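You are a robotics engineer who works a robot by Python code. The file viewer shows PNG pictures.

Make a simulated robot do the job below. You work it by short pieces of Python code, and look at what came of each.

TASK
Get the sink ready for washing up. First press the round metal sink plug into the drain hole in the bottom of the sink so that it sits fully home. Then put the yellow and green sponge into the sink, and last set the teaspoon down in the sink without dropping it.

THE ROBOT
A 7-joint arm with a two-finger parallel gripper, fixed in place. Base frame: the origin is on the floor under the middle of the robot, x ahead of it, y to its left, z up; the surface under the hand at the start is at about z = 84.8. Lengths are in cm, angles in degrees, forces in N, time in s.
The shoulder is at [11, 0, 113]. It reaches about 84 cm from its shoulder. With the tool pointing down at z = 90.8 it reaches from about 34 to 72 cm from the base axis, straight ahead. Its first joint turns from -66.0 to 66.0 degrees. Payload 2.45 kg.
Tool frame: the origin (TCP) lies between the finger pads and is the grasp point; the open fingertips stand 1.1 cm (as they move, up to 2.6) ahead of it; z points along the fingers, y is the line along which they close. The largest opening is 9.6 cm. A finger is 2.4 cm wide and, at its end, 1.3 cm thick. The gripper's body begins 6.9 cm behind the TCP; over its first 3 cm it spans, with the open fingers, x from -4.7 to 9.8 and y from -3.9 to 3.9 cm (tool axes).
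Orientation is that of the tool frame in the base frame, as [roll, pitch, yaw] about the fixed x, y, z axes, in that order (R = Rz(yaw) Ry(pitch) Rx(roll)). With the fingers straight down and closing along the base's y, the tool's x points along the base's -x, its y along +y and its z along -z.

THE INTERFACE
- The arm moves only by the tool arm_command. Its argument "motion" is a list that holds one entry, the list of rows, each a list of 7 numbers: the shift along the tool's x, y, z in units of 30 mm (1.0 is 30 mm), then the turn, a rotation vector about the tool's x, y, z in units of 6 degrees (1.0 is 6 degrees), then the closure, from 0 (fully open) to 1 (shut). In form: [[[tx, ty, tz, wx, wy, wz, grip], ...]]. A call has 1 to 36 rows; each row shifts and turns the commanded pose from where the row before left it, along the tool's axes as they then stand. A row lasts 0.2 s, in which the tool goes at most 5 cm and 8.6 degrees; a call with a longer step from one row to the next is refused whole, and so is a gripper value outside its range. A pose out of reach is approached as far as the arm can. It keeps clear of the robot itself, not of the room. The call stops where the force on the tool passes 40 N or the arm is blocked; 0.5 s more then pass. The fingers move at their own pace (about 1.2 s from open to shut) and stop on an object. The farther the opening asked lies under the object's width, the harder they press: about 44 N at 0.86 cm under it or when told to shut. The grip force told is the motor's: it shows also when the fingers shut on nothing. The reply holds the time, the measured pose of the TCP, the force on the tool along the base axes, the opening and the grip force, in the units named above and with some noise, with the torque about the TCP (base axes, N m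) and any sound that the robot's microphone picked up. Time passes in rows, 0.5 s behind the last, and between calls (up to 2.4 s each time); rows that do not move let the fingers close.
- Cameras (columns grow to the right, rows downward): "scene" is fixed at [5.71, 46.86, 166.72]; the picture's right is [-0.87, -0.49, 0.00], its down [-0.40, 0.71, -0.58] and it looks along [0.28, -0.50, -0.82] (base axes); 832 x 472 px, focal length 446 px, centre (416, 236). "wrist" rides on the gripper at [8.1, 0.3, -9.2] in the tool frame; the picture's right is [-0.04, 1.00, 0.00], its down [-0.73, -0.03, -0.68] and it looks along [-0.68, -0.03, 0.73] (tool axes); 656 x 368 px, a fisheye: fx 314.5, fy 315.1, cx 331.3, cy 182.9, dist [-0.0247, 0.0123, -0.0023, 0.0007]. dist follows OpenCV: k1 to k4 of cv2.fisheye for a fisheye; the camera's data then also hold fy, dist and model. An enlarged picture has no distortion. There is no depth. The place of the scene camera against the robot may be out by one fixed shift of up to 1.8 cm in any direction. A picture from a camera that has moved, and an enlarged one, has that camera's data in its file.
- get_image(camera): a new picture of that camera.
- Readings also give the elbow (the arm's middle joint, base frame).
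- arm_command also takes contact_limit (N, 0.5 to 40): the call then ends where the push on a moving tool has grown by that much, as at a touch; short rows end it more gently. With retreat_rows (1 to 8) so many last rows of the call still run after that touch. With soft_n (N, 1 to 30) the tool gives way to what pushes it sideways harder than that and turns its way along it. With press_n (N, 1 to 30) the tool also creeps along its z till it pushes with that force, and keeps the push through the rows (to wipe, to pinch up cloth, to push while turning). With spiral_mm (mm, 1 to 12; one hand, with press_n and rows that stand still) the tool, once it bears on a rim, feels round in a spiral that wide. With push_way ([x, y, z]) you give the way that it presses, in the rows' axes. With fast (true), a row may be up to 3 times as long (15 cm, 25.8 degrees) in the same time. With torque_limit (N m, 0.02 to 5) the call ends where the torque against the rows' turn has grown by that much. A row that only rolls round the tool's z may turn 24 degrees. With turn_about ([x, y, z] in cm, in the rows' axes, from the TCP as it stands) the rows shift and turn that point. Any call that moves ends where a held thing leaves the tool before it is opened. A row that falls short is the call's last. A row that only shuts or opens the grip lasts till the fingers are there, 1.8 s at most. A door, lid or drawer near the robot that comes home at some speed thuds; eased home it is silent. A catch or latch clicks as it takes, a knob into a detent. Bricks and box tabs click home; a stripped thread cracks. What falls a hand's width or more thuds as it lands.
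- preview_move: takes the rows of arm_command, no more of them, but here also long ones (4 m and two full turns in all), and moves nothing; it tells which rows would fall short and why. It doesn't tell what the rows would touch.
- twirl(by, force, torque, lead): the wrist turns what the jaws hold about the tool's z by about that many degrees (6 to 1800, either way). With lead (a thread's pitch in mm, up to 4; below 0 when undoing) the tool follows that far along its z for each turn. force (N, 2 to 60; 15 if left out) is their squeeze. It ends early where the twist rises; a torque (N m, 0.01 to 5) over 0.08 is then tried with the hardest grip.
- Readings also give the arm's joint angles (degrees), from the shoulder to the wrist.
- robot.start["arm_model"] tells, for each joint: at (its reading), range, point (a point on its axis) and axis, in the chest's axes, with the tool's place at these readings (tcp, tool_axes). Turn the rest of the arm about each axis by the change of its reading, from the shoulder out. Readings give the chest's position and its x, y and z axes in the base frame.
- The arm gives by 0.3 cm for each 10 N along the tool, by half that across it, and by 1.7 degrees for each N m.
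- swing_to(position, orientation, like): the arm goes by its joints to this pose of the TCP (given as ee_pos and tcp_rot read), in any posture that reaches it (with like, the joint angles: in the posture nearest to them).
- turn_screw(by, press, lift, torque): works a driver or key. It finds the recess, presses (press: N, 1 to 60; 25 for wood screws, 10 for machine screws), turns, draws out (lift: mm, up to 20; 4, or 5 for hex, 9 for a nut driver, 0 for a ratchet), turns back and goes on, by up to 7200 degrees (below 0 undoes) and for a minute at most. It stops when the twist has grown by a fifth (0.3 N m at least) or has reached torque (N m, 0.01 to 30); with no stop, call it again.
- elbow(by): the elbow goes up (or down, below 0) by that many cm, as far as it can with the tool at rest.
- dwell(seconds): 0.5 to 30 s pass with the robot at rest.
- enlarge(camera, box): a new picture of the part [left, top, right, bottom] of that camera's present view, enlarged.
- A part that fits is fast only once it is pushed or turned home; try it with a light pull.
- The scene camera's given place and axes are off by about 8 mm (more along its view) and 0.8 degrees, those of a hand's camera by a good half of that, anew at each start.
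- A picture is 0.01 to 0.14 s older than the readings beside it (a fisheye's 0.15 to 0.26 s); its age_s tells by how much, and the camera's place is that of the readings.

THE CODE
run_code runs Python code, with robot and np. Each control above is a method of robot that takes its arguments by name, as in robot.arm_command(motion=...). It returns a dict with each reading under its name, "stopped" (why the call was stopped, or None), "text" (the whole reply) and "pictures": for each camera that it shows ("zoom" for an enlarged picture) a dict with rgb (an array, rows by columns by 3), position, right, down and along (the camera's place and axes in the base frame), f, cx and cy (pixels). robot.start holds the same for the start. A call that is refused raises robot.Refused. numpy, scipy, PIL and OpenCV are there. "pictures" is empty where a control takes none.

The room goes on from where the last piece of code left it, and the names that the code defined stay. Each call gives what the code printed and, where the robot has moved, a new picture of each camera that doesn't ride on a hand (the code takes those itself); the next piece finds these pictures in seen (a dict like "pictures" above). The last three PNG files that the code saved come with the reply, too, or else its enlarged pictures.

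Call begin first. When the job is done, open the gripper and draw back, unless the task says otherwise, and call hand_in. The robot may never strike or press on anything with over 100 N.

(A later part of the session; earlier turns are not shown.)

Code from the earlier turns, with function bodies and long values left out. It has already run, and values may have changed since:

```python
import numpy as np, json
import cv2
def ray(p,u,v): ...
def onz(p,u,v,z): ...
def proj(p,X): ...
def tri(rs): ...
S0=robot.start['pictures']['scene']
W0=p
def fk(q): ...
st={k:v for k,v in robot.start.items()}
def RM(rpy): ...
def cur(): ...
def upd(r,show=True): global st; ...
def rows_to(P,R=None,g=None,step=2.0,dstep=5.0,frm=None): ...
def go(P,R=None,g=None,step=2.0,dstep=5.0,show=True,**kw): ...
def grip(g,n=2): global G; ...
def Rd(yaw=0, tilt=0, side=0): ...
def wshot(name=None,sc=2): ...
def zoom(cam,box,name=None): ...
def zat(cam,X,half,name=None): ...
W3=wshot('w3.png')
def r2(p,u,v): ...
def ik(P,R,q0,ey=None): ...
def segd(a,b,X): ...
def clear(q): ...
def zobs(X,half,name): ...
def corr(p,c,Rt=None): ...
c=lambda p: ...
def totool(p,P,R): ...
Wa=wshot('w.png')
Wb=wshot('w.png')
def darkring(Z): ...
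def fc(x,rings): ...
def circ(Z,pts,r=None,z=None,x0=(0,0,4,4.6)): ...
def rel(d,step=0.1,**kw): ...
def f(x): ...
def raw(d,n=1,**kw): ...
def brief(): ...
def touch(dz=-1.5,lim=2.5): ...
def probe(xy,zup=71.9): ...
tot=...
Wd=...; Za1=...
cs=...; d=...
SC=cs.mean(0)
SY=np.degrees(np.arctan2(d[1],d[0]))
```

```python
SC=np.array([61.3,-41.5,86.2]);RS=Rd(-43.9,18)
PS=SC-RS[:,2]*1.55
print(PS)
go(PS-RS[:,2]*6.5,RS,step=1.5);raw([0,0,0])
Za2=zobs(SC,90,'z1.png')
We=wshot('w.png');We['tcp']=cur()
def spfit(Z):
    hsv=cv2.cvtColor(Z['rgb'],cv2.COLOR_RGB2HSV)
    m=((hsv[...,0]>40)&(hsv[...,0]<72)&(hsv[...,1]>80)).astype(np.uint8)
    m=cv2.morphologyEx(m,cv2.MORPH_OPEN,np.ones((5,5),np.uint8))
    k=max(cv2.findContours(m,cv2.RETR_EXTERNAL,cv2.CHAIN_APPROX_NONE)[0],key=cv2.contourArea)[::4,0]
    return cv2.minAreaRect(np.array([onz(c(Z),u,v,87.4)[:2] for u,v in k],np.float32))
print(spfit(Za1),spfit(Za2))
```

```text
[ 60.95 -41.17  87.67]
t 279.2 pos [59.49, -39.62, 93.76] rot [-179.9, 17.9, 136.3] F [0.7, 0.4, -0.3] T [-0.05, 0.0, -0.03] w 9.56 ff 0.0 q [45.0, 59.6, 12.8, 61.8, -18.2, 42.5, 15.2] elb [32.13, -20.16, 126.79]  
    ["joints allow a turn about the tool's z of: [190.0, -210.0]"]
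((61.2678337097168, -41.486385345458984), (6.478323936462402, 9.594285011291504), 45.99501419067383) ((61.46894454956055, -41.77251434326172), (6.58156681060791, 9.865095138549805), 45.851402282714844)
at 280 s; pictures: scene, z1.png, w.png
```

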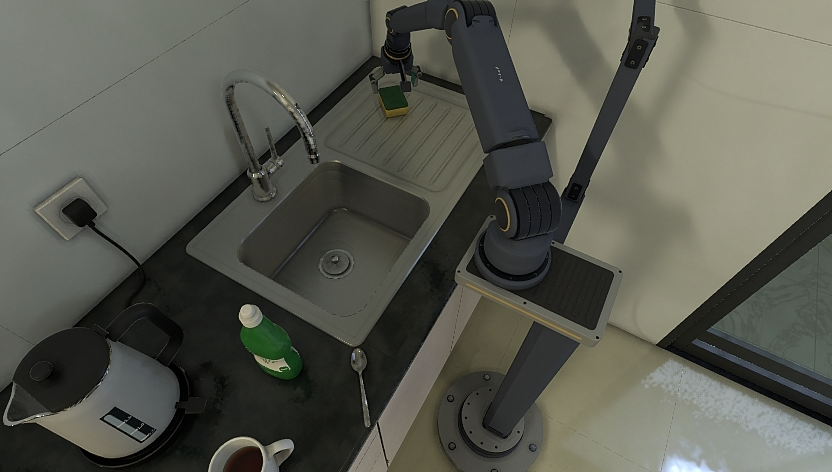

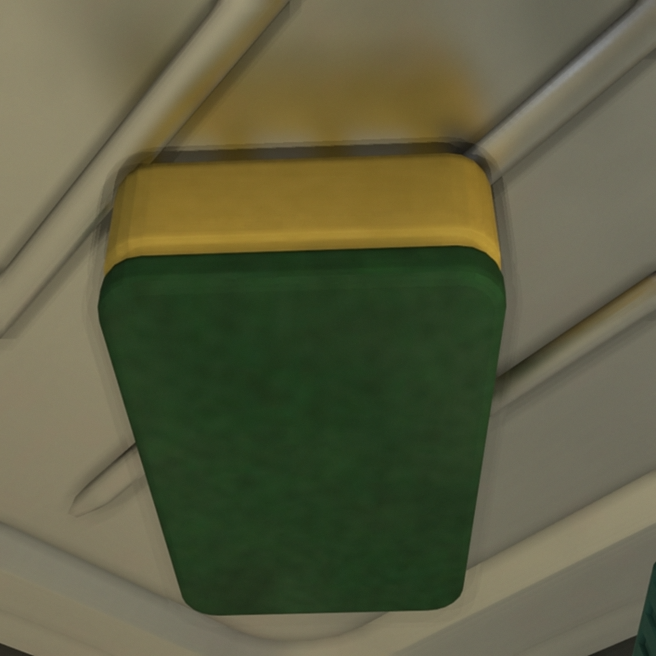

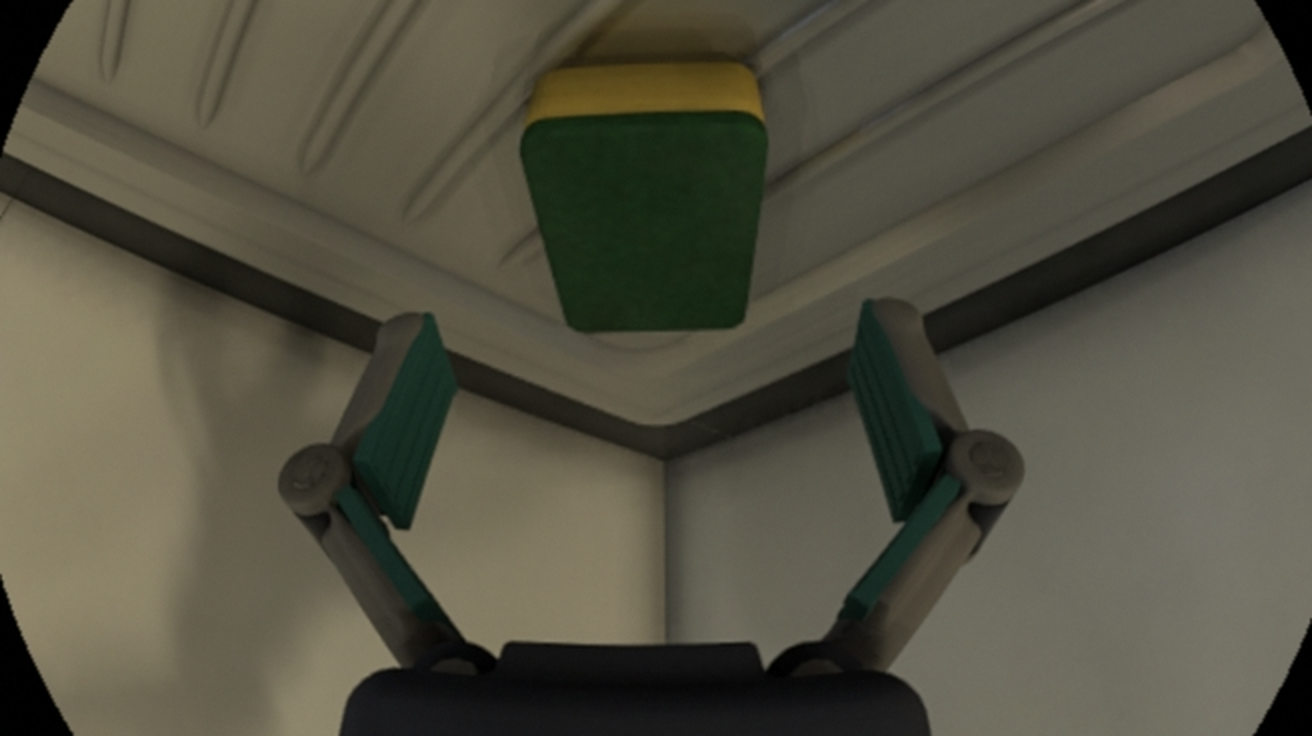

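```python
r=go(PS,RS,step=0.6,contact_limit=4)
grip(0.385,4)
wshot('w.png')
if st['finger_force']>5:
    ZS=st['ee_pos'][2]
    go([58.5,-38.5,95],RS,step=1.0)
    wshot('w3.png')
    zoom('scene',[350,50,450,140],'z3.png')
```

```text
t 282.9 pos [60.97, -41.18, 87.61] rot [-179.9, 17.8, 135.8] F [0.2, -0.6, 0.4] T [0.02, 0.0, -0.03] w 9.56 ff 0.0 q [43.8, 70.5, 11.7, 51.4, -18.1, 41.8, 14.4] elb [34.51, -21.53, 121.12]  
    ["joints allow a turn about the tool's z of: [180.0, -200.0]"]
t 284.6 pos [60.96, -41.17, 87.65] rot [-179.7, 18.3, 135.8] F [0.2, 0.5, 0.7] T [-0.02, 0.02, 0.0] w 5.98 ff 2.9 q [43.7, 70.1, 11.5, 52.3, -18.3, 40.8, 14.8] elb [34.0, -21.05, 121.28]  
    ['mean force: [-0.19, 0.04, 0.62]', "joints allow a turn about the tool's z of: [180.0, -200.0]"]
at 285 s; pictures: scene, w.png
```

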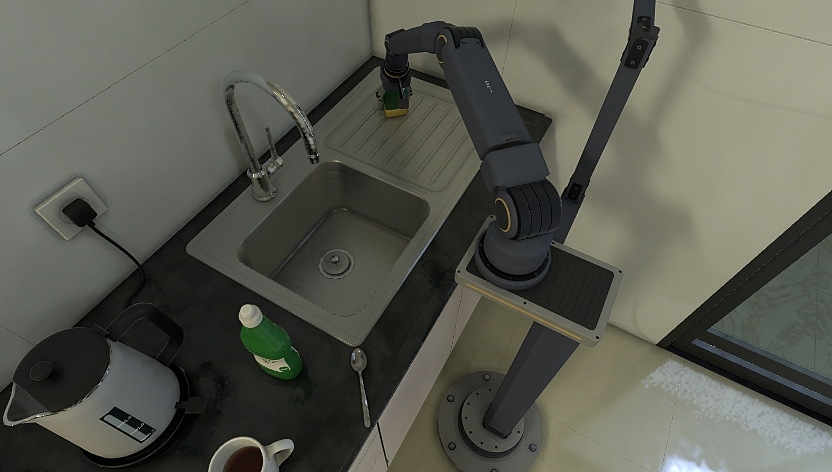

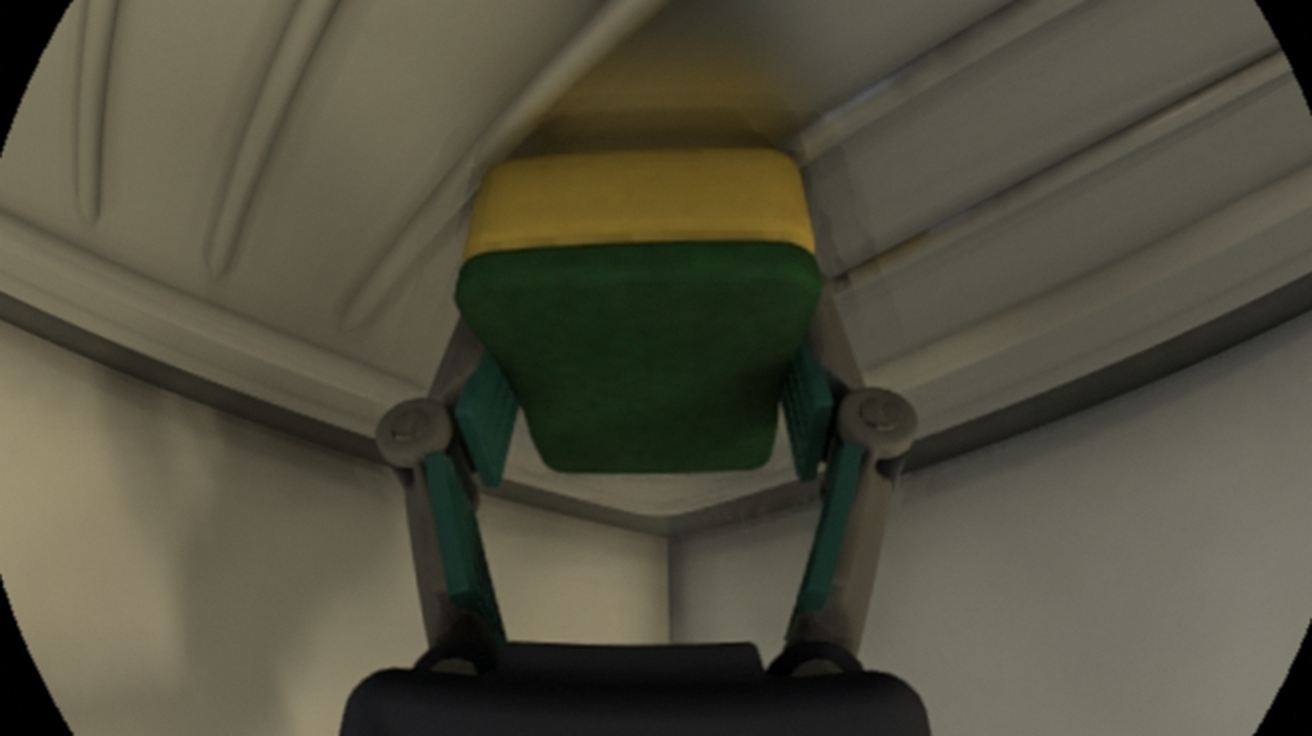

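```python
grip(0.46,3)
ZS=st['ee_pos'][2]
go([60.5,-40.7,90.5],RS,step=0.7)
go([56,-34,96],RS,step=1.5)
wshot('w3.png')
zoom('scene',[350,50,450,140],'z3.png')
```

```text
t 285.9 pos [60.94, -41.24, 87.63] rot [-179.8, 18.0, 135.8] F [-0.1, 0.3, 2.6] T [-0.02, -0.01, -0.01] w 5.15 ff 5.8 q [43.8, 70.4, 11.7, 51.5, -18.1, 41.7, 14.5] elb [34.09, -21.14, 121.0]  
    ['mean force: [0.16, -0.1, 1.85]', "joints allow a turn about the tool's z of: [180.0, -200.0]"]
t 287.3 pos [60.57, -40.75, 90.56] rot [179.8, 18.1, 136.0] F [0.3, -0.3, 0.2] T [0.0, 0.0, 0.04] w 5.15 ff 4.9 q [44.4, 65.6, 12.1, 55.8, -17.6, 42.0, 14.2] elb [33.43, -20.91, 123.66]  
    ["joints allow a turn about the tool's z of: [190.0, -200.0]"]
t 289.2 pos [55.99, -33.93, 95.84] rot [179.8, 18.1, 136.0] F [-0.1, 0.4, -0.5] T [0.03, 0.0, 0.0] w 5.15 ff 4.8 q [43.9, 46.4, 11.9, 84.3, -19.5, 33.3, 21.7] elb [29.6, -16.86, 133.27]  
    ["joints allow a turn about the tool's z of: [200.0, -210.0]"]
at 289 s; pictures: scene, w3.png, z3.png
```

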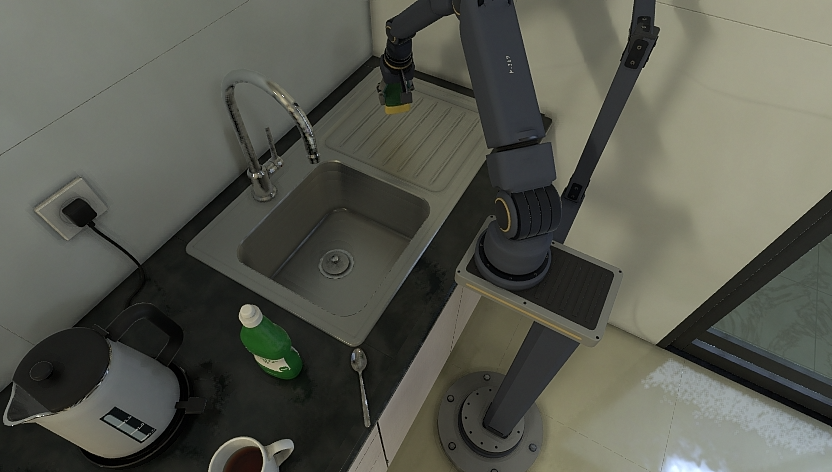

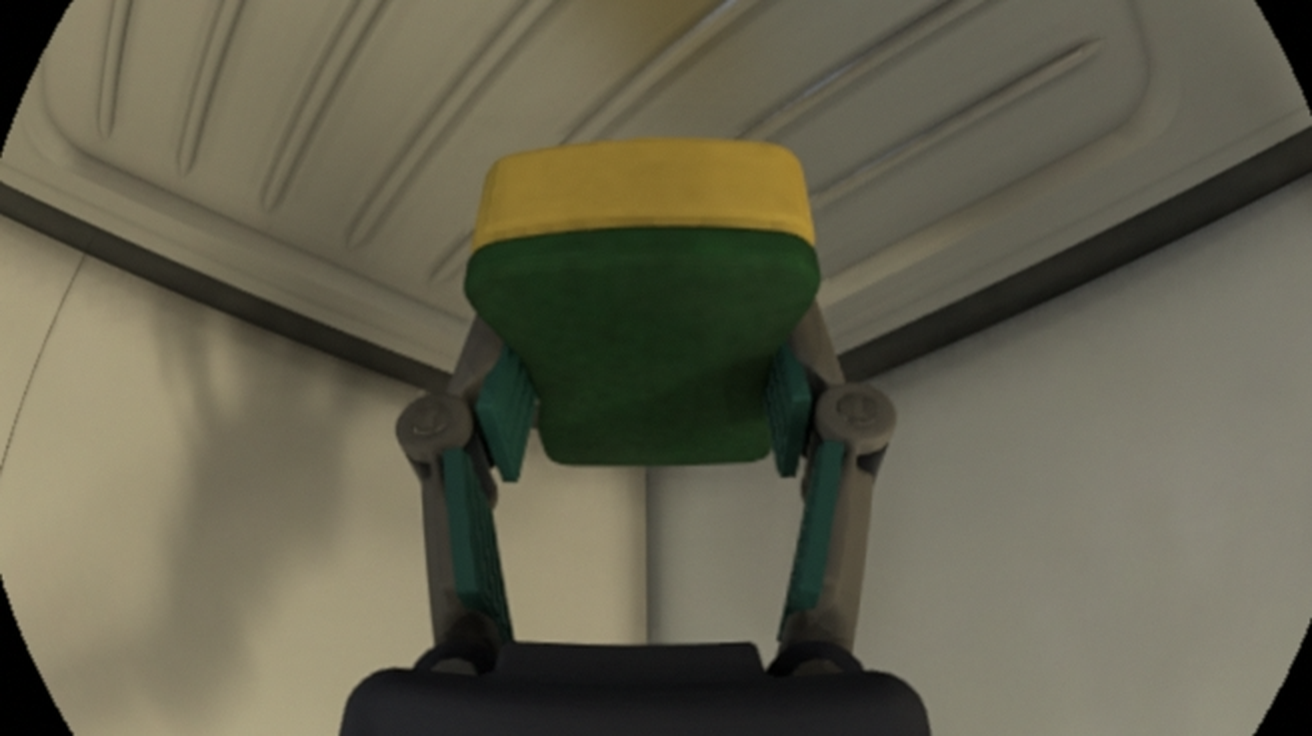

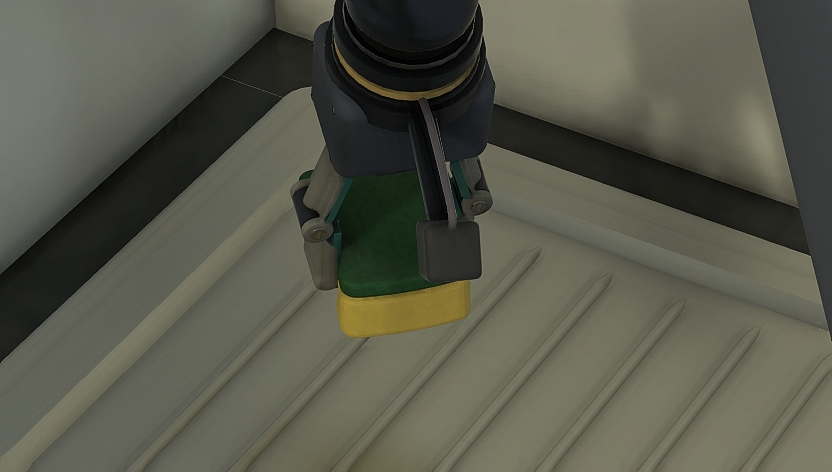

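```python
print([onz(c(Wb),u/2,v/2,68.6) for u,v in [(548,10),(562,150),(800,283),(960,283),(1070,20),(1045,190)]])
print([onz(c(Wb),u/2,v/2,84.8) for u,v in [(405,10),(490,380),(850,490),(1180,370),(1290,100)]])
RS2=Rd(0,18)
go([52,-7.5,95],RS2,step=1.5);print(clear(st['joint angles']))
upd(robot.elbow(by=-4));print(clear(st['joint angles']))
for P in ([53,-7,85],[55.5,-6.8,74],[55.5,-6.8,70.8]):
    q,e=ik(np.array(P,float),RS2,np.array(st['joint angles']),-17);print(q,e,clear(q))
```

```text
[array([ 44.33, -13.33,  68.6 ]), array([ 52.93, -13.45,  68.6 ]), array([63.25,  1.48, 68.6 ]), array([63.37, 13.77, 68.6 ]), array([43.18, 17.93, 68.6 ]), array([55.4, 18.9, 68.6])]
[array([ 41.19, -14.94,  84.8 ]), array([ 56.24, -15.02,  84.8 ]), array([64.89,  1.5 , 84.8 ]), array([57.58, 20.44, 84.8 ]), array([41.7 , 20.13, 84.8 ])]
t 293.2 pos [51.76, -7.43, 94.94] rot [-180.0, 18.1, -179.9] F [-0.1, -0.2, -1.7] T [0.01, -0.02, 0.03] w 5.15 ff 5.2 q [29.6, 29.8, 20.5, 122.0, -26.9, 13.3, 12.0] elb [27.26, -8.19, 139.59]  
    ["joints allow a turn about the tool's z of: [250.0, -220.0]"]
{'upper': np.float64(35.7), 'fore': np.float64(12.8), 'hand': np.float64(10.8)}
t 294.5 pos [51.76, -7.59, 95.04] rot [-180.0, 18.1, -179.9] F [0.5, -0.2, -0.1] T [-0.02, -0.01, -0.01] w 5.15 ff 5.6 q [56.1, 42.1, 54.7, 121.9, -72.0, 30.1, 49.1] elb [25.78, -17.45, 135.95]  
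{'upper': np.float64(37.4), 'fore': np.float64(12.8), 'hand': np.float64(10.9)}
[ 41.84  53.9   37.18 118.04 -99.91  22.82  74.81] 0.00017848885566955046 {'upper': np.float64(31.9), 'fore': np.float64(11.3), 'hand': np.float64(11.0)}
[  35.19   72.53   30.15  104.06 -118.56   22.76   88.09] 0.0002831195210045591 {'upper': np.float64(25.7), 'fore': np.float64(13.5), 'hand': np.float64(14.0)}
[  34.44   77.75   28.98  100.28 -123.62   22.87   91.3 ] 0.00030915011999196044 {'upper': np.float64(24.7), 'fore': np.float64(14.9), 'hand': np.float64(16.4)}
at 295 s; pictures: scene
```

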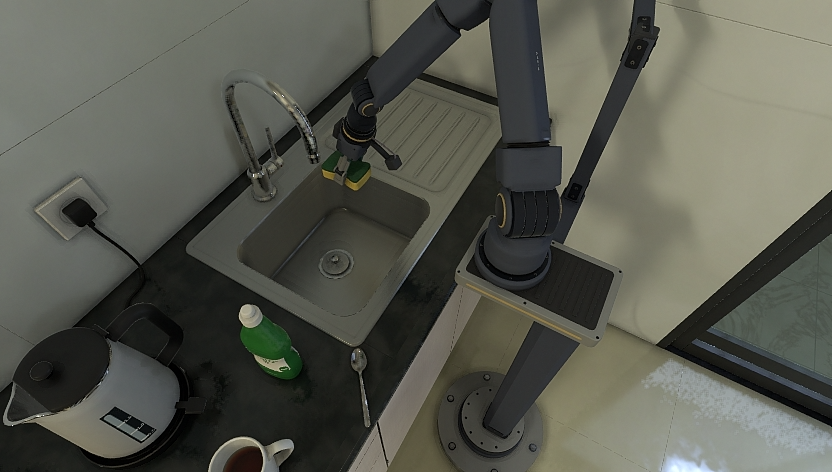

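```python
for P in ([53,-7,85],[55.5,-6.6,77],[55.8,-6.6,72.3]):
    r=go(P,RS2,step=1.0,contact_limit=5,show=False);brief();print(st['joint angles'],clear(st['joint angles']))
    if r['stopped']:break
wshot('w3.png')
zoom('scene',[285,180,405,300],'z3.png')
```

```text
299.1 [53.03, -6.96, 85.04] [179.9, 18.1, -179.9] F [0.9, 0.0, -1.2] T [0.04, -0.02, -0.01] w 5.15  []
[41.1, 53.5, 36.3, 118.1, -100.1, 22.1, 75.5] {'upper': np.float64(31.7), 'fore': np.float64(11.2), 'hand': np.float64(10.9)}
302.9 [55.49, -6.54, 76.93] [-179.8, 17.5, -179.9] F [0.1, -0.5, -0.9] T [0.02, -0.02, -0.01] w 5.15  []
[37.2, 68.7, 33.6, 107.0, -111.5, 24.7, 81.6] {'upper': np.float64(27.2), 'fore': np.float64(11.9), 'hand': np.float64(11.9)}
305.2 [55.9, -6.7, 72.47] [179.9, 18.1, -179.9] F [-0.7, 0.7, -0.1] T [0.0, -0.01, -0.03] w 5.15  []
[37.3, 77.0, 33.2, 101.5, -118.8, 25.6, 84.6] {'upper': np.float64(26.2), 'fore': np.float64(14.3), 'hand': np.float64(15.1)}
at 305 s; pictures: scene, w3.png, z3.png
```

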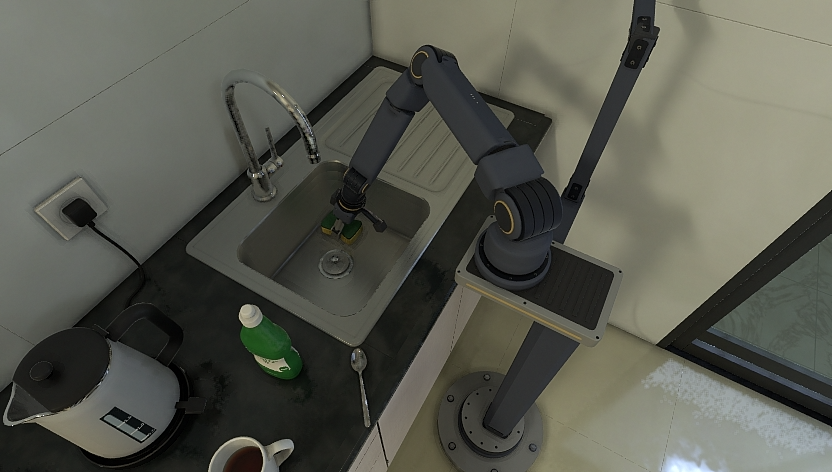

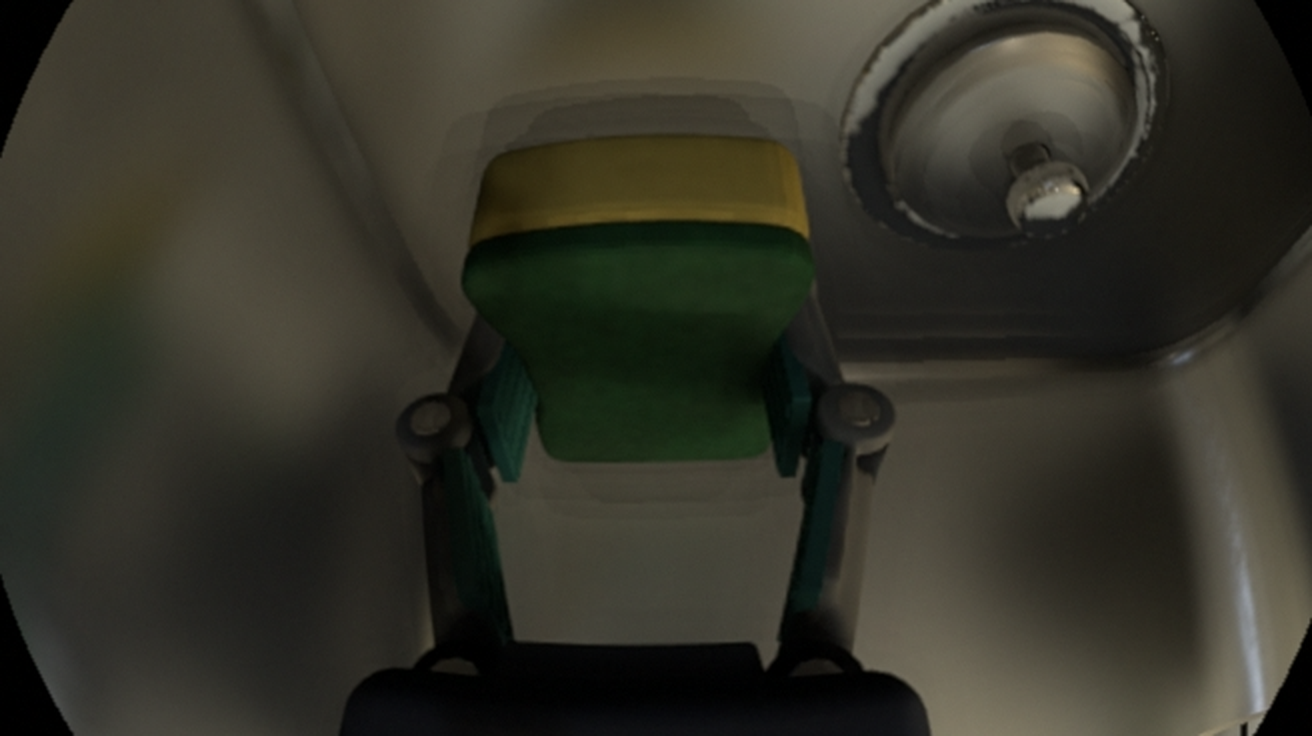

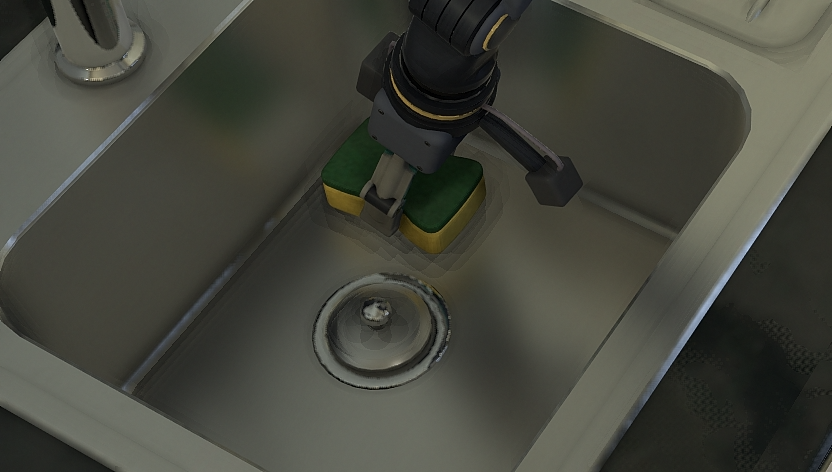

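```python
r=go([55.9,-6.7,70.7],None,step=0.2,contact_limit=2.5,show=False);raw([0,0,0]);brief()
grip(0.21,4)
go([55,-6.7,77],None,step=0.7,contact_limit=5,show=False);brief()
wshot('w3.png')
zoom('scene',[285,180,405,300],'z3.png')
```

```text
308.3 [55.91, -6.75, 71.14] [179.9, 18.0, -179.9] F [-0.11, -0.42, 1.19] T [-0.01, 0.0, -0.01] w 5.15  []
t 309.9 pos [55.92, -6.72, 70.88] rot [179.9, 18.0, 179.6] F [0.3, -0.5, 0.0] T [-0.03, 0.01, -0.02] w 7.53 ff 0.1 q [37.3, 79.7, 33.2, 99.7, -120.8, 26.3, 85.6] elb [37.94, -18.48, 116.58]  
    ['mean force: [-0.28, -0.05, 0.44]', "joints allow a turn about the tool's z of: [120.0, -320.0]"]
312.8 [54.9, -6.71, 77.17] [179.9, 18.0, 179.5] F [1.5, -0.1, 0.2] T [0.01, 0.04, 0.01] w 7.53  []
at 313 s; pictures: scene, w3.png, z3.png
```

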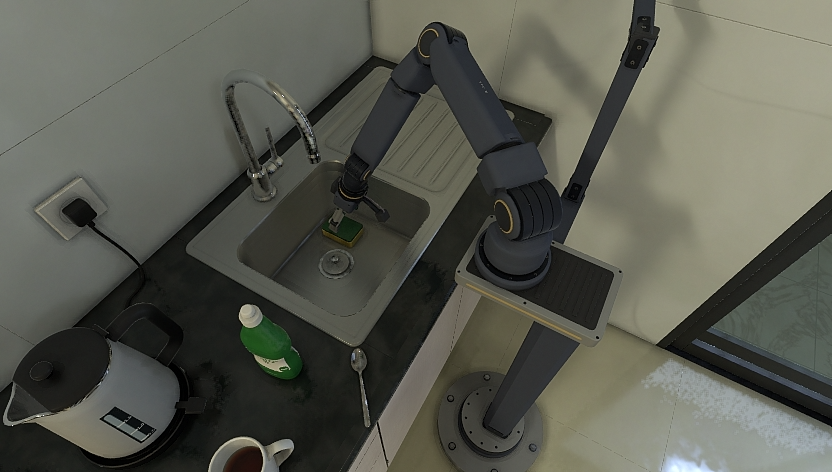

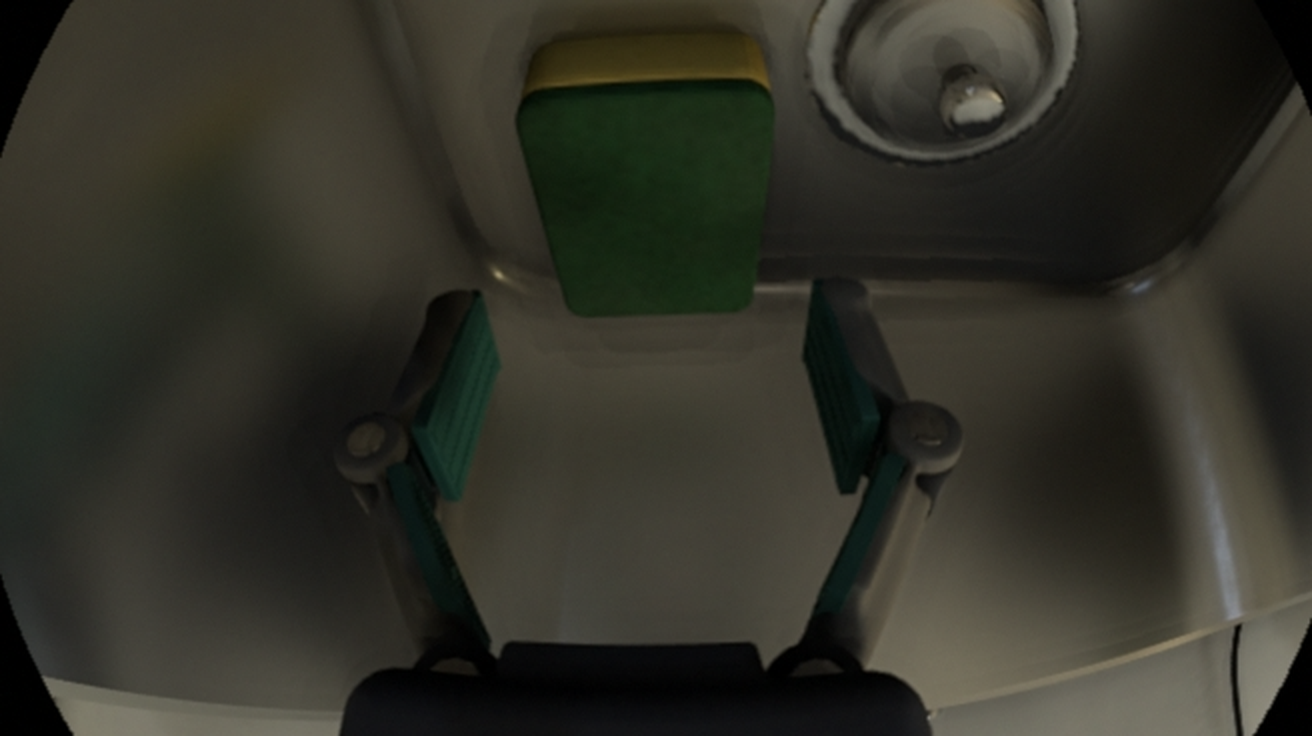

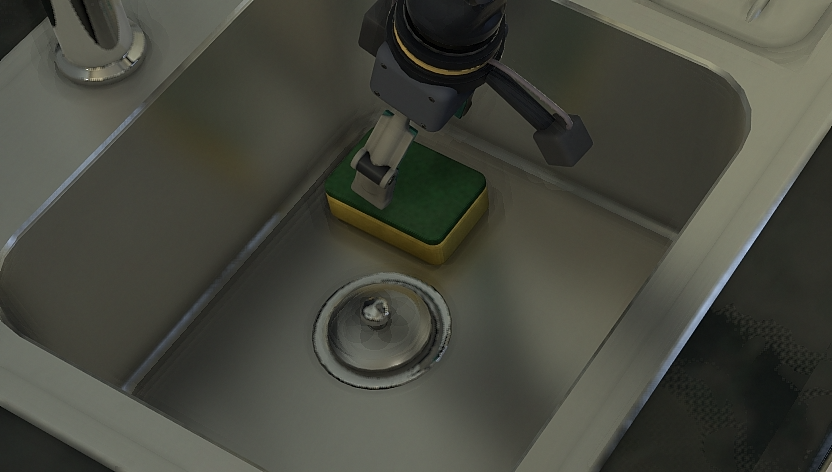

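```python
ok=True
for P in ([53,-7.5,86],[50,-8,96]):
    r=go(P,RS2,step=1.2,contact_limit=8,show=False);brief();print(st['joint angles'],clear(st['joint angles']))
    if r['stopped']:ok=False;break
if ok:
    go([40,-8,100],Rd(0,0),step=2);print(clear(st['joint angles']))
    upd(robot.elbow(by=8))
    G=0.0
    print(robot.preview_move(motion=[rows_to([38,8,101],Rd(0,0))])['text'])
    go([38,8,101],Rd(0,0),step=2);print(clear(st['joint angles']))
    Wf=wshot('w.png');Wf['tcp']=cur()
S1=dict(S0);S1['position']=S0['position']+np.array([-0.74,-1.61,-1.08])
for n,(u,v) in dict(tip=(358,348),neck=(360,372),end=(367,427),bottle=(285,368),mug=(250,470)).items(): print(n,onz(S1,u,v,84.5))
print('bottle top',tri([ray(S1,250,312),r2(c(W3),1272,580)]))
```

```text
316.9 [52.92, -7.44, 85.91] [179.9, 18.2, -179.9] F [-0.1, 0.1, 0.0] T [0.01, -0.02, 0.03] w 7.53  []
[42.2, 52.0, 36.6, 118.4, -96.7, 21.4, 71.8] {'upper': np.float64(32.4), 'fore': np.float64(11.8), 'hand': np.float64(11.4)}
321.5 [50.01, -8.17, 95.98] [-180.0, 18.2, -179.9] F [0.2, -0.3, 0.0] T [0.01, 0.0, -0.01] w 7.53  []
[55.7, 35.0, 50.2, 125.3, -63.2, 24.1, 42.0] {'upper': np.float64(38.2), 'fore': np.float64(14.6), 'hand': np.float64(11.9)}
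t 323.1 pos [39.93, -7.9, 99.96] rot [179.9, -0.2, 179.9] F [0.2, 0.5, -1.0] T [-0.02, 0.02, -0.01] w 7.53 ff 0.1 q [61.2, 19.6, 51.9, 130.1, -24.1, 40.2, 8.1] elb [18.85, -10.03, 142.79]  
    ["joints allow a turn about the tool's z of: [190.0, -180.0]"]
{'upper': np.float64(40.0), 'fore': np.float64(18.2), 'hand': np.float64(16.0)}
t 324.0 pos [39.98, -7.9, 99.94] rot [179.9, -0.2, 179.9] F [-0.4, -0.5, 0.0] T [-0.02, 0.03, 0.02] w 7.53 ff 0.1 q [48.4, 16.0, 36.8, 130.0, -15.3, 38.3, -0.4] elb [19.55, -7.27, 143.4]  
    ['out of reach, approached as far as the arm can: row 1']
every row is in reach
t 326.2 pos [37.91, 7.87, 101.14] rot [180.0, -0.2, 179.9] F [0.0, 0.1, 0.6] T [-0.01, 0.0, -0.01] w 9.55 ff 0.0 q [24.2, 11.7, 44.0, 133.1, -12.8, 39.3, 29.3] elb [19.65, -1.84, 144.24]  
    ["joints allow a turn about the tool's z of: [150.0, -250.0]"]
{'upper': np.float64(39.7), 'fore': np.float64(17.4), 'hand': np.float64(14.4)}
tip [30.  23.1 84.5]
neck [27.14 26.74 84.5 ]
end [20.85 34.09 84.5 ]
bottle [39.61 32.89 84.5 ]
mug [33.85 48.93 84.5 ]
bottle top (array([ 39.84,  32.3 , 107.07]), [0.25, 0.25])
at 326 s; pictures: scene, w.png
```

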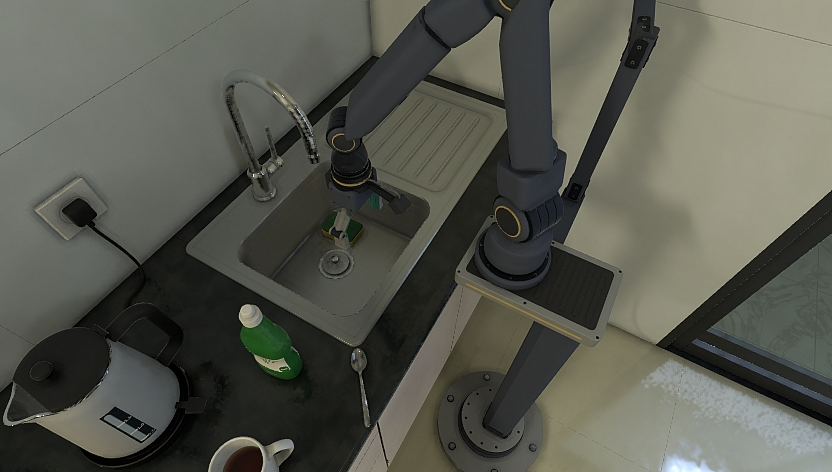

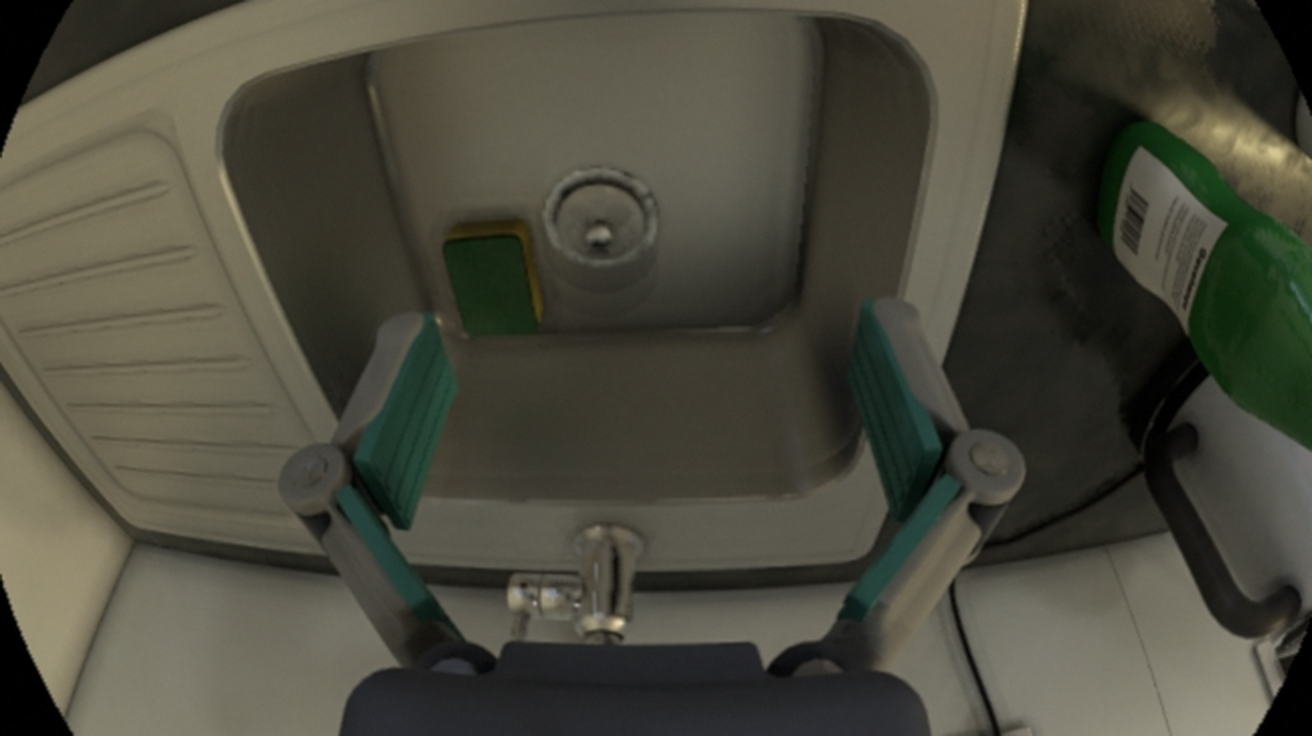

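```python
grip(0.6,2)
go([35,13,100],Rd(60,0),step=2,dstep=7);print(clear(st['joint angles']))
print(robot.preview_move(motion=[rows_to([28.5,23,97],Rd(130,0),dstep=7)])['text'])
go([29,22,97],Rd(130,0),step=1.5,dstep=7);raw([0,0,0])
Wg=wshot('w.png');Wg['tcp']=cur()
Zs1=zobs([25.5,28.6,84.8],110,'z1.png')
```

```text
t 327.8 pos [37.91, 7.87, 101.14] rot [179.9, -0.2, -179.7] F [-0.3, -0.2, 0.3] T [-0.01, -0.01, 0.01] w 3.84 ff 0.0 q [24.3, 11.7, 44.1, 133.1, -12.7, 39.2, 28.8] elb [19.61, -1.64, 144.35]  
    ['mean force: [0.13, 0.19, 0.03]', "joints allow a turn about the tool's z of: [150.0, -250.0]"]
t 330.0 pos [34.98, 13.12, 99.86] rot [-179.6, -0.1, -120.0] F [0.1, -1.0, -0.2] T [0.04, 0.01, 0.0] w 3.84 ff 0.0 q [23.6, 16.2, 58.1, 135.6, -23.4, 37.9, -7.8] elb [21.49, -2.0, 143.52]  
    ["joints allow a turn about the tool's z of: [200.0, -210.0]"]
{'upper': np.float64(38.9), 'fore': np.float64(21.7), 'hand': np.float64(19.4)}
every row is in reach
t 332.6 pos [29.28, 21.96, 97.08] rot [-179.9, 0.3, -50.0] F [1.3, 0.9, 0.0] T [-0.01, 0.03, 0.0] w 3.84 ff 0.1 q [5.4, 31.2, 65.3, 134.8, -46.1, 40.5, -35.6] elb [28.75, 1.05, 139.95]  
    ["joints allow a turn about the tool's z of: [260.0, -160.0]"]
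at 333 s; pictures: scene, w.png, z1.png
```

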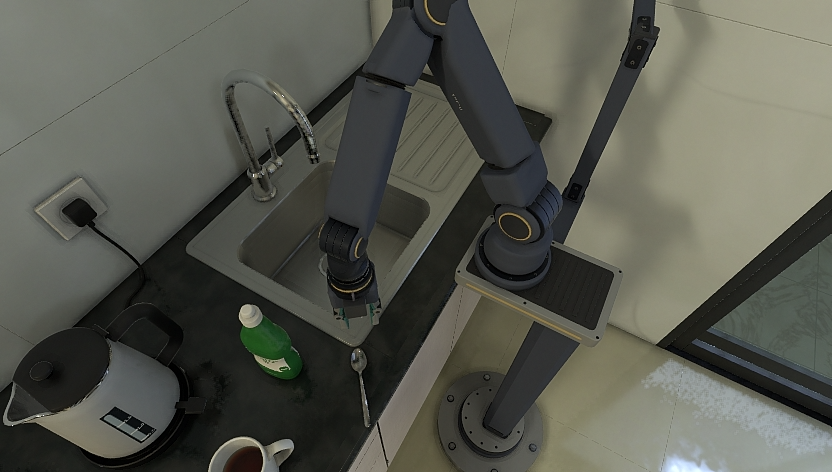

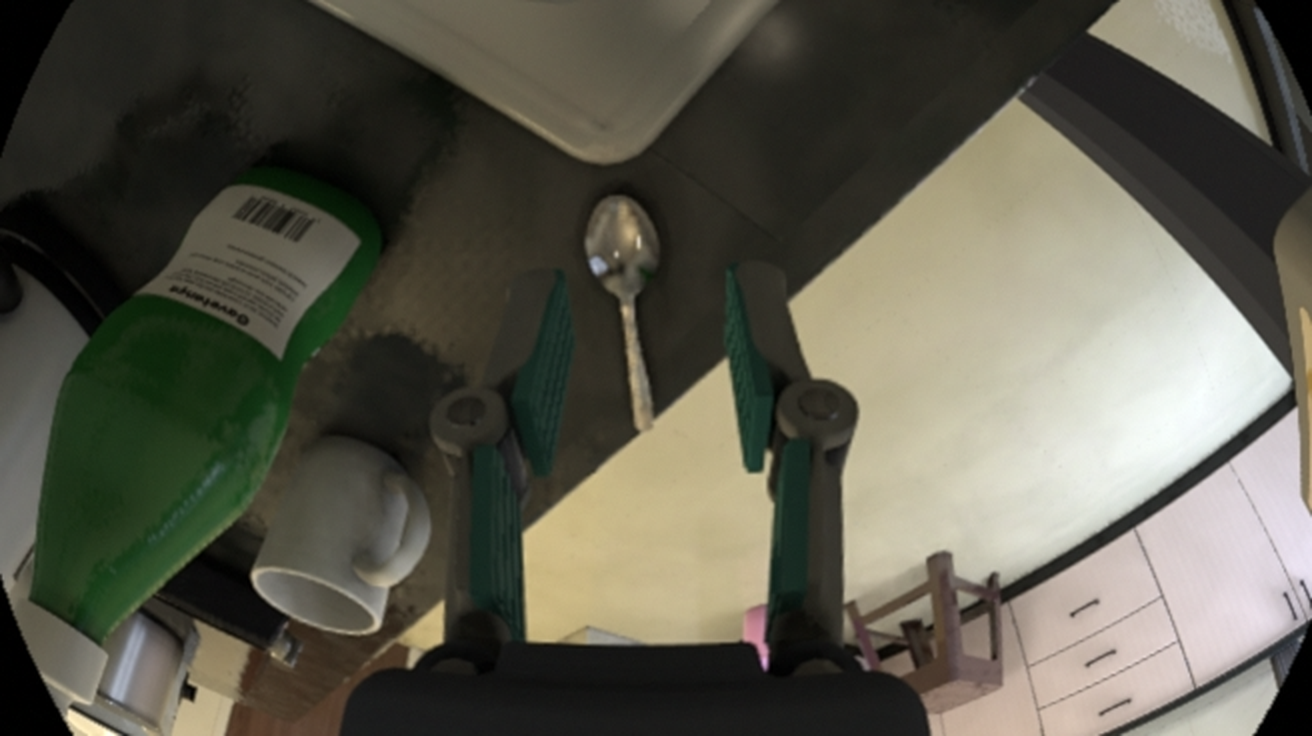

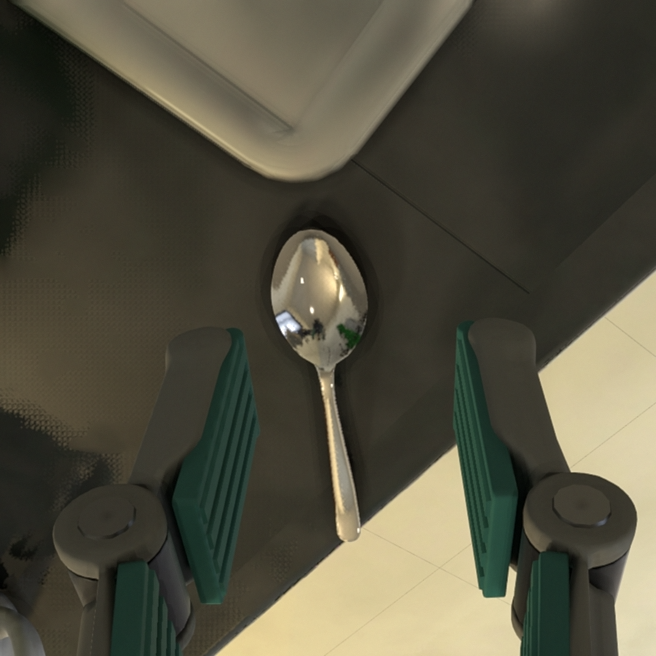

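```python
print([onz(c(Zs1),u,v,84.7) for u,v in [(312,229),(326,372),(349,541)]])
go([25,29,93],Rd(130,0),step=1.0,contact_limit=5);raw([0,0,0])
Wh=wshot('w.png');Wh['tcp']=cur()
Zs2=zoom('wrist',[190,0,470,280],'z1.png');Zs2['tcp']=cur()
Ss=zoom('scene',[290,290,430,440],'z2.png')
```

```text
[array([29.13, 24.39, 84.7 ]), array([25.84, 28.26, 84.7 ]), array([20.28, 34.42, 84.7 ])]
t 337.4 pos [24.73, 29.12, 93.19] rot [-180.0, -0.2, -50.1] F [-0.6, -0.3, 0.6] T [-0.02, 0.0, -0.03] w 3.84 ff 0.1 q [-20.0, 40.0, 54.2, 128.1, -54.8, 40.0, -15.7] elb [31.13, 9.65, 136.49]  
    ["joints allow a turn about the tool's z of: [230.0, -170.0]"]
at 338 s; pictures: scene, w.png, z1.png, z2.png
```

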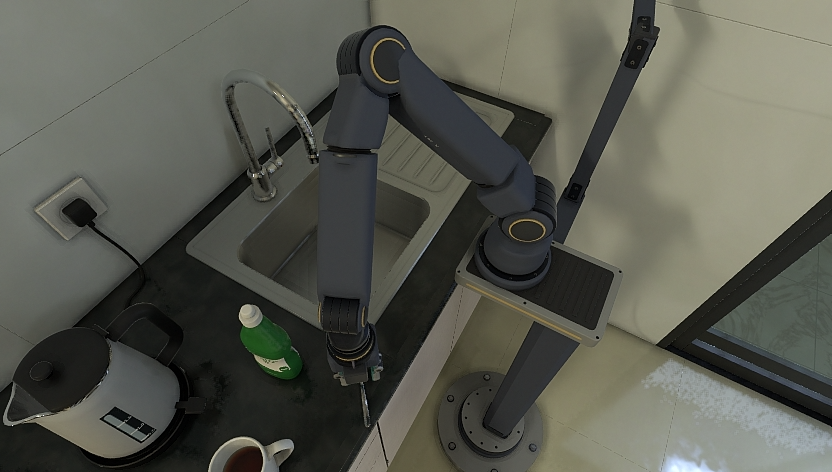

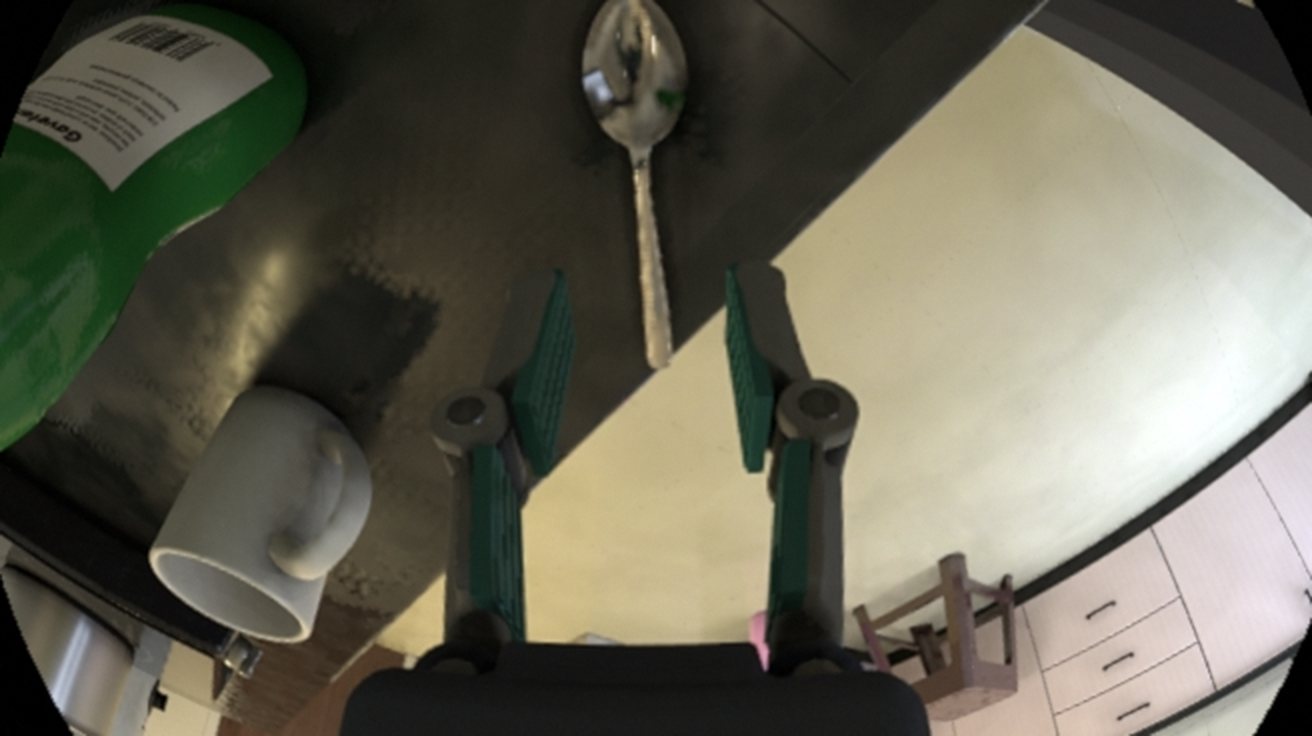

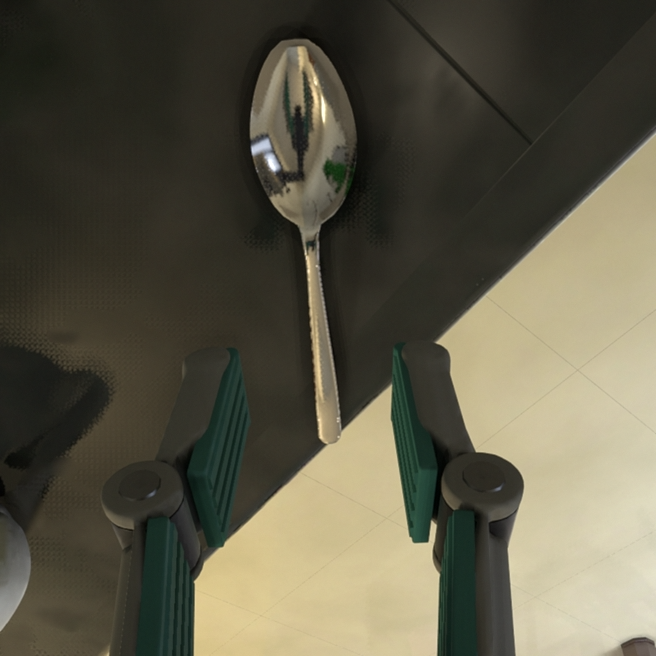

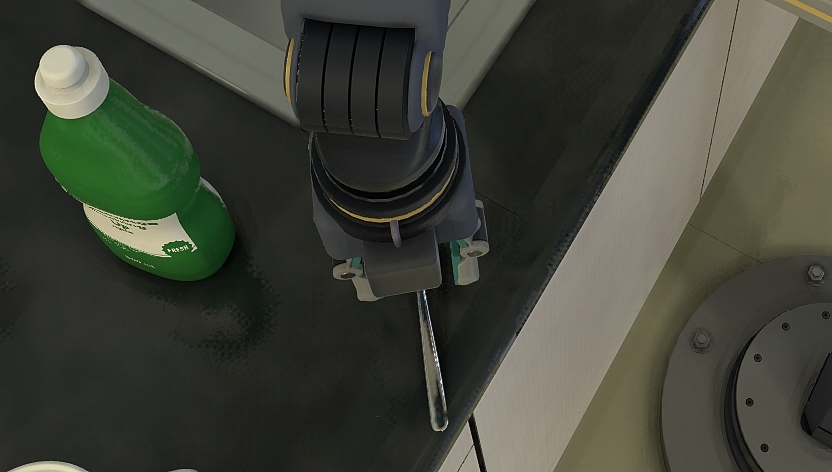

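```python
A,_=tri([ray(c(Zs1),312,229),ray(c(Zs2),294,39)]);print('tip',A,_)
N,_=tri([ray(c(Zs1),326,371),ray(c(Zs2),310,232)]);print('neck',N,_)
E,_=tri([ray(c(Zs1),349,542),ray(c(Zs2),331,444)]);print('end',E,_)
print('seam',tri([ray(c(Zs1),530,293),ray(c(Zs2),531,144)]))
for zz in (84.4,84.9): print([onz(c(Zs2),u,v,zz) for u,v in [(294,39),(310,232),(317,300),(331,444)]], onz(c(Zs2),440,343,zz),onz(c(Zs2),650,137,zz))
print('widths',[np.linalg.norm(onz(c(Zs2),*a,84.9)-onz(c(Zs2),*b,84.9)).round(2) for a,b in [((304,255),(319,255)),((308,300),(326,300)),((316,400),(339,400)),((251,140),(357,140))]])
d=E-A;print(np.degrees(np.arctan2(d[1],d[0])),np.linalg.norm(d))
```

```text
tip [29.4  24.05 85.55] [0.07, 0.07]
neck [26.33 27.59 85.79] [0.04, 0.04]
end [19.91 34.94 84.18] [0.0, 0.0]
seam (array([22.55, 22.11, 84.45]), [0.04, 0.04])
[array([29.41, 24.25, 84.4 ]), array([26.06, 28.08, 84.4 ]), array([24.46, 29.84, 84.4 ]), array([20.03, 34.78, 84.4 ])] [19.91 28.5  84.4 ] [20.03 19.92 84.4 ]
[array([29.43, 24.18, 84.9 ]), array([26.17, 27.91, 84.9 ]), array([24.62, 29.63, 84.9 ]), array([20.3 , 34.43, 84.9 ])] [20.19 28.31 84.9 ] [20.3  19.97 84.9 ]
widths [np.float64(0.47), np.float64(0.6), np.float64(0.87), np.float64(2.95)]
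131.08920061443203 14.504449262066945
at 338 s; pictures: none, as the robot has not moved
```

```python
RP=Rd(131.1,0);GP=np.array([25.1,29.05])
grip(0.73,2)
go([*GP,89],RP,step=0.8,contact_limit=4,show=False);raw([0,0,0]);brief()
Zs3=zoom('wrist',[220,20,430,230],'z1.png');Zs3['tcp']=cur()
r=go([*GP,86.5],RP,step=0.12,contact_limit=2.5,show=False);raw([0,0,0]);brief();print(r['stopped'])
Zs4=zoom('wrist',[220,20,430,230],'z2.png');Zs4['tcp']=cur()
Ss=zoom('scene',[320,340,410,435],'z3.png')
```

```text
t 339.1 pos [24.77, 29.11, 93.18] rot [-180.0, -0.2, -50.1] F [-0.3, 1.7, -0.1] T [-0.03, 0.0, 0.02] w 2.61 ff 0.3 q [-19.9, 40.0, 54.2, 128.1, -54.8, 40.0, -15.8] elb [30.75, 9.53, 136.43]  
    ['mean force: [-0.1, 0.11, 0.01]', "joints allow a turn about the tool's z of: [230.0, -170.0]"]
341.8 [25.12, 29.09, 88.87] [179.5, -0.2, -49.1] F [0.31, -0.06, 0.01] T [-0.01, 0.02, 0.0] w 2.61  []
345.2 [25.18, 28.95, 87.65] [-179.9, 0.4, -49.1] F [-0.18, -0.16, 0.1] T [0.02, 0.03, -0.03] w 2.61  []
stopped in row 11: the force on the tool changed by as much as was asked; the commanded pose now lies on the row's line, as far along as the tool got
at 345 s; pictures: scene, z1.png, z2.png, z3.png
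```

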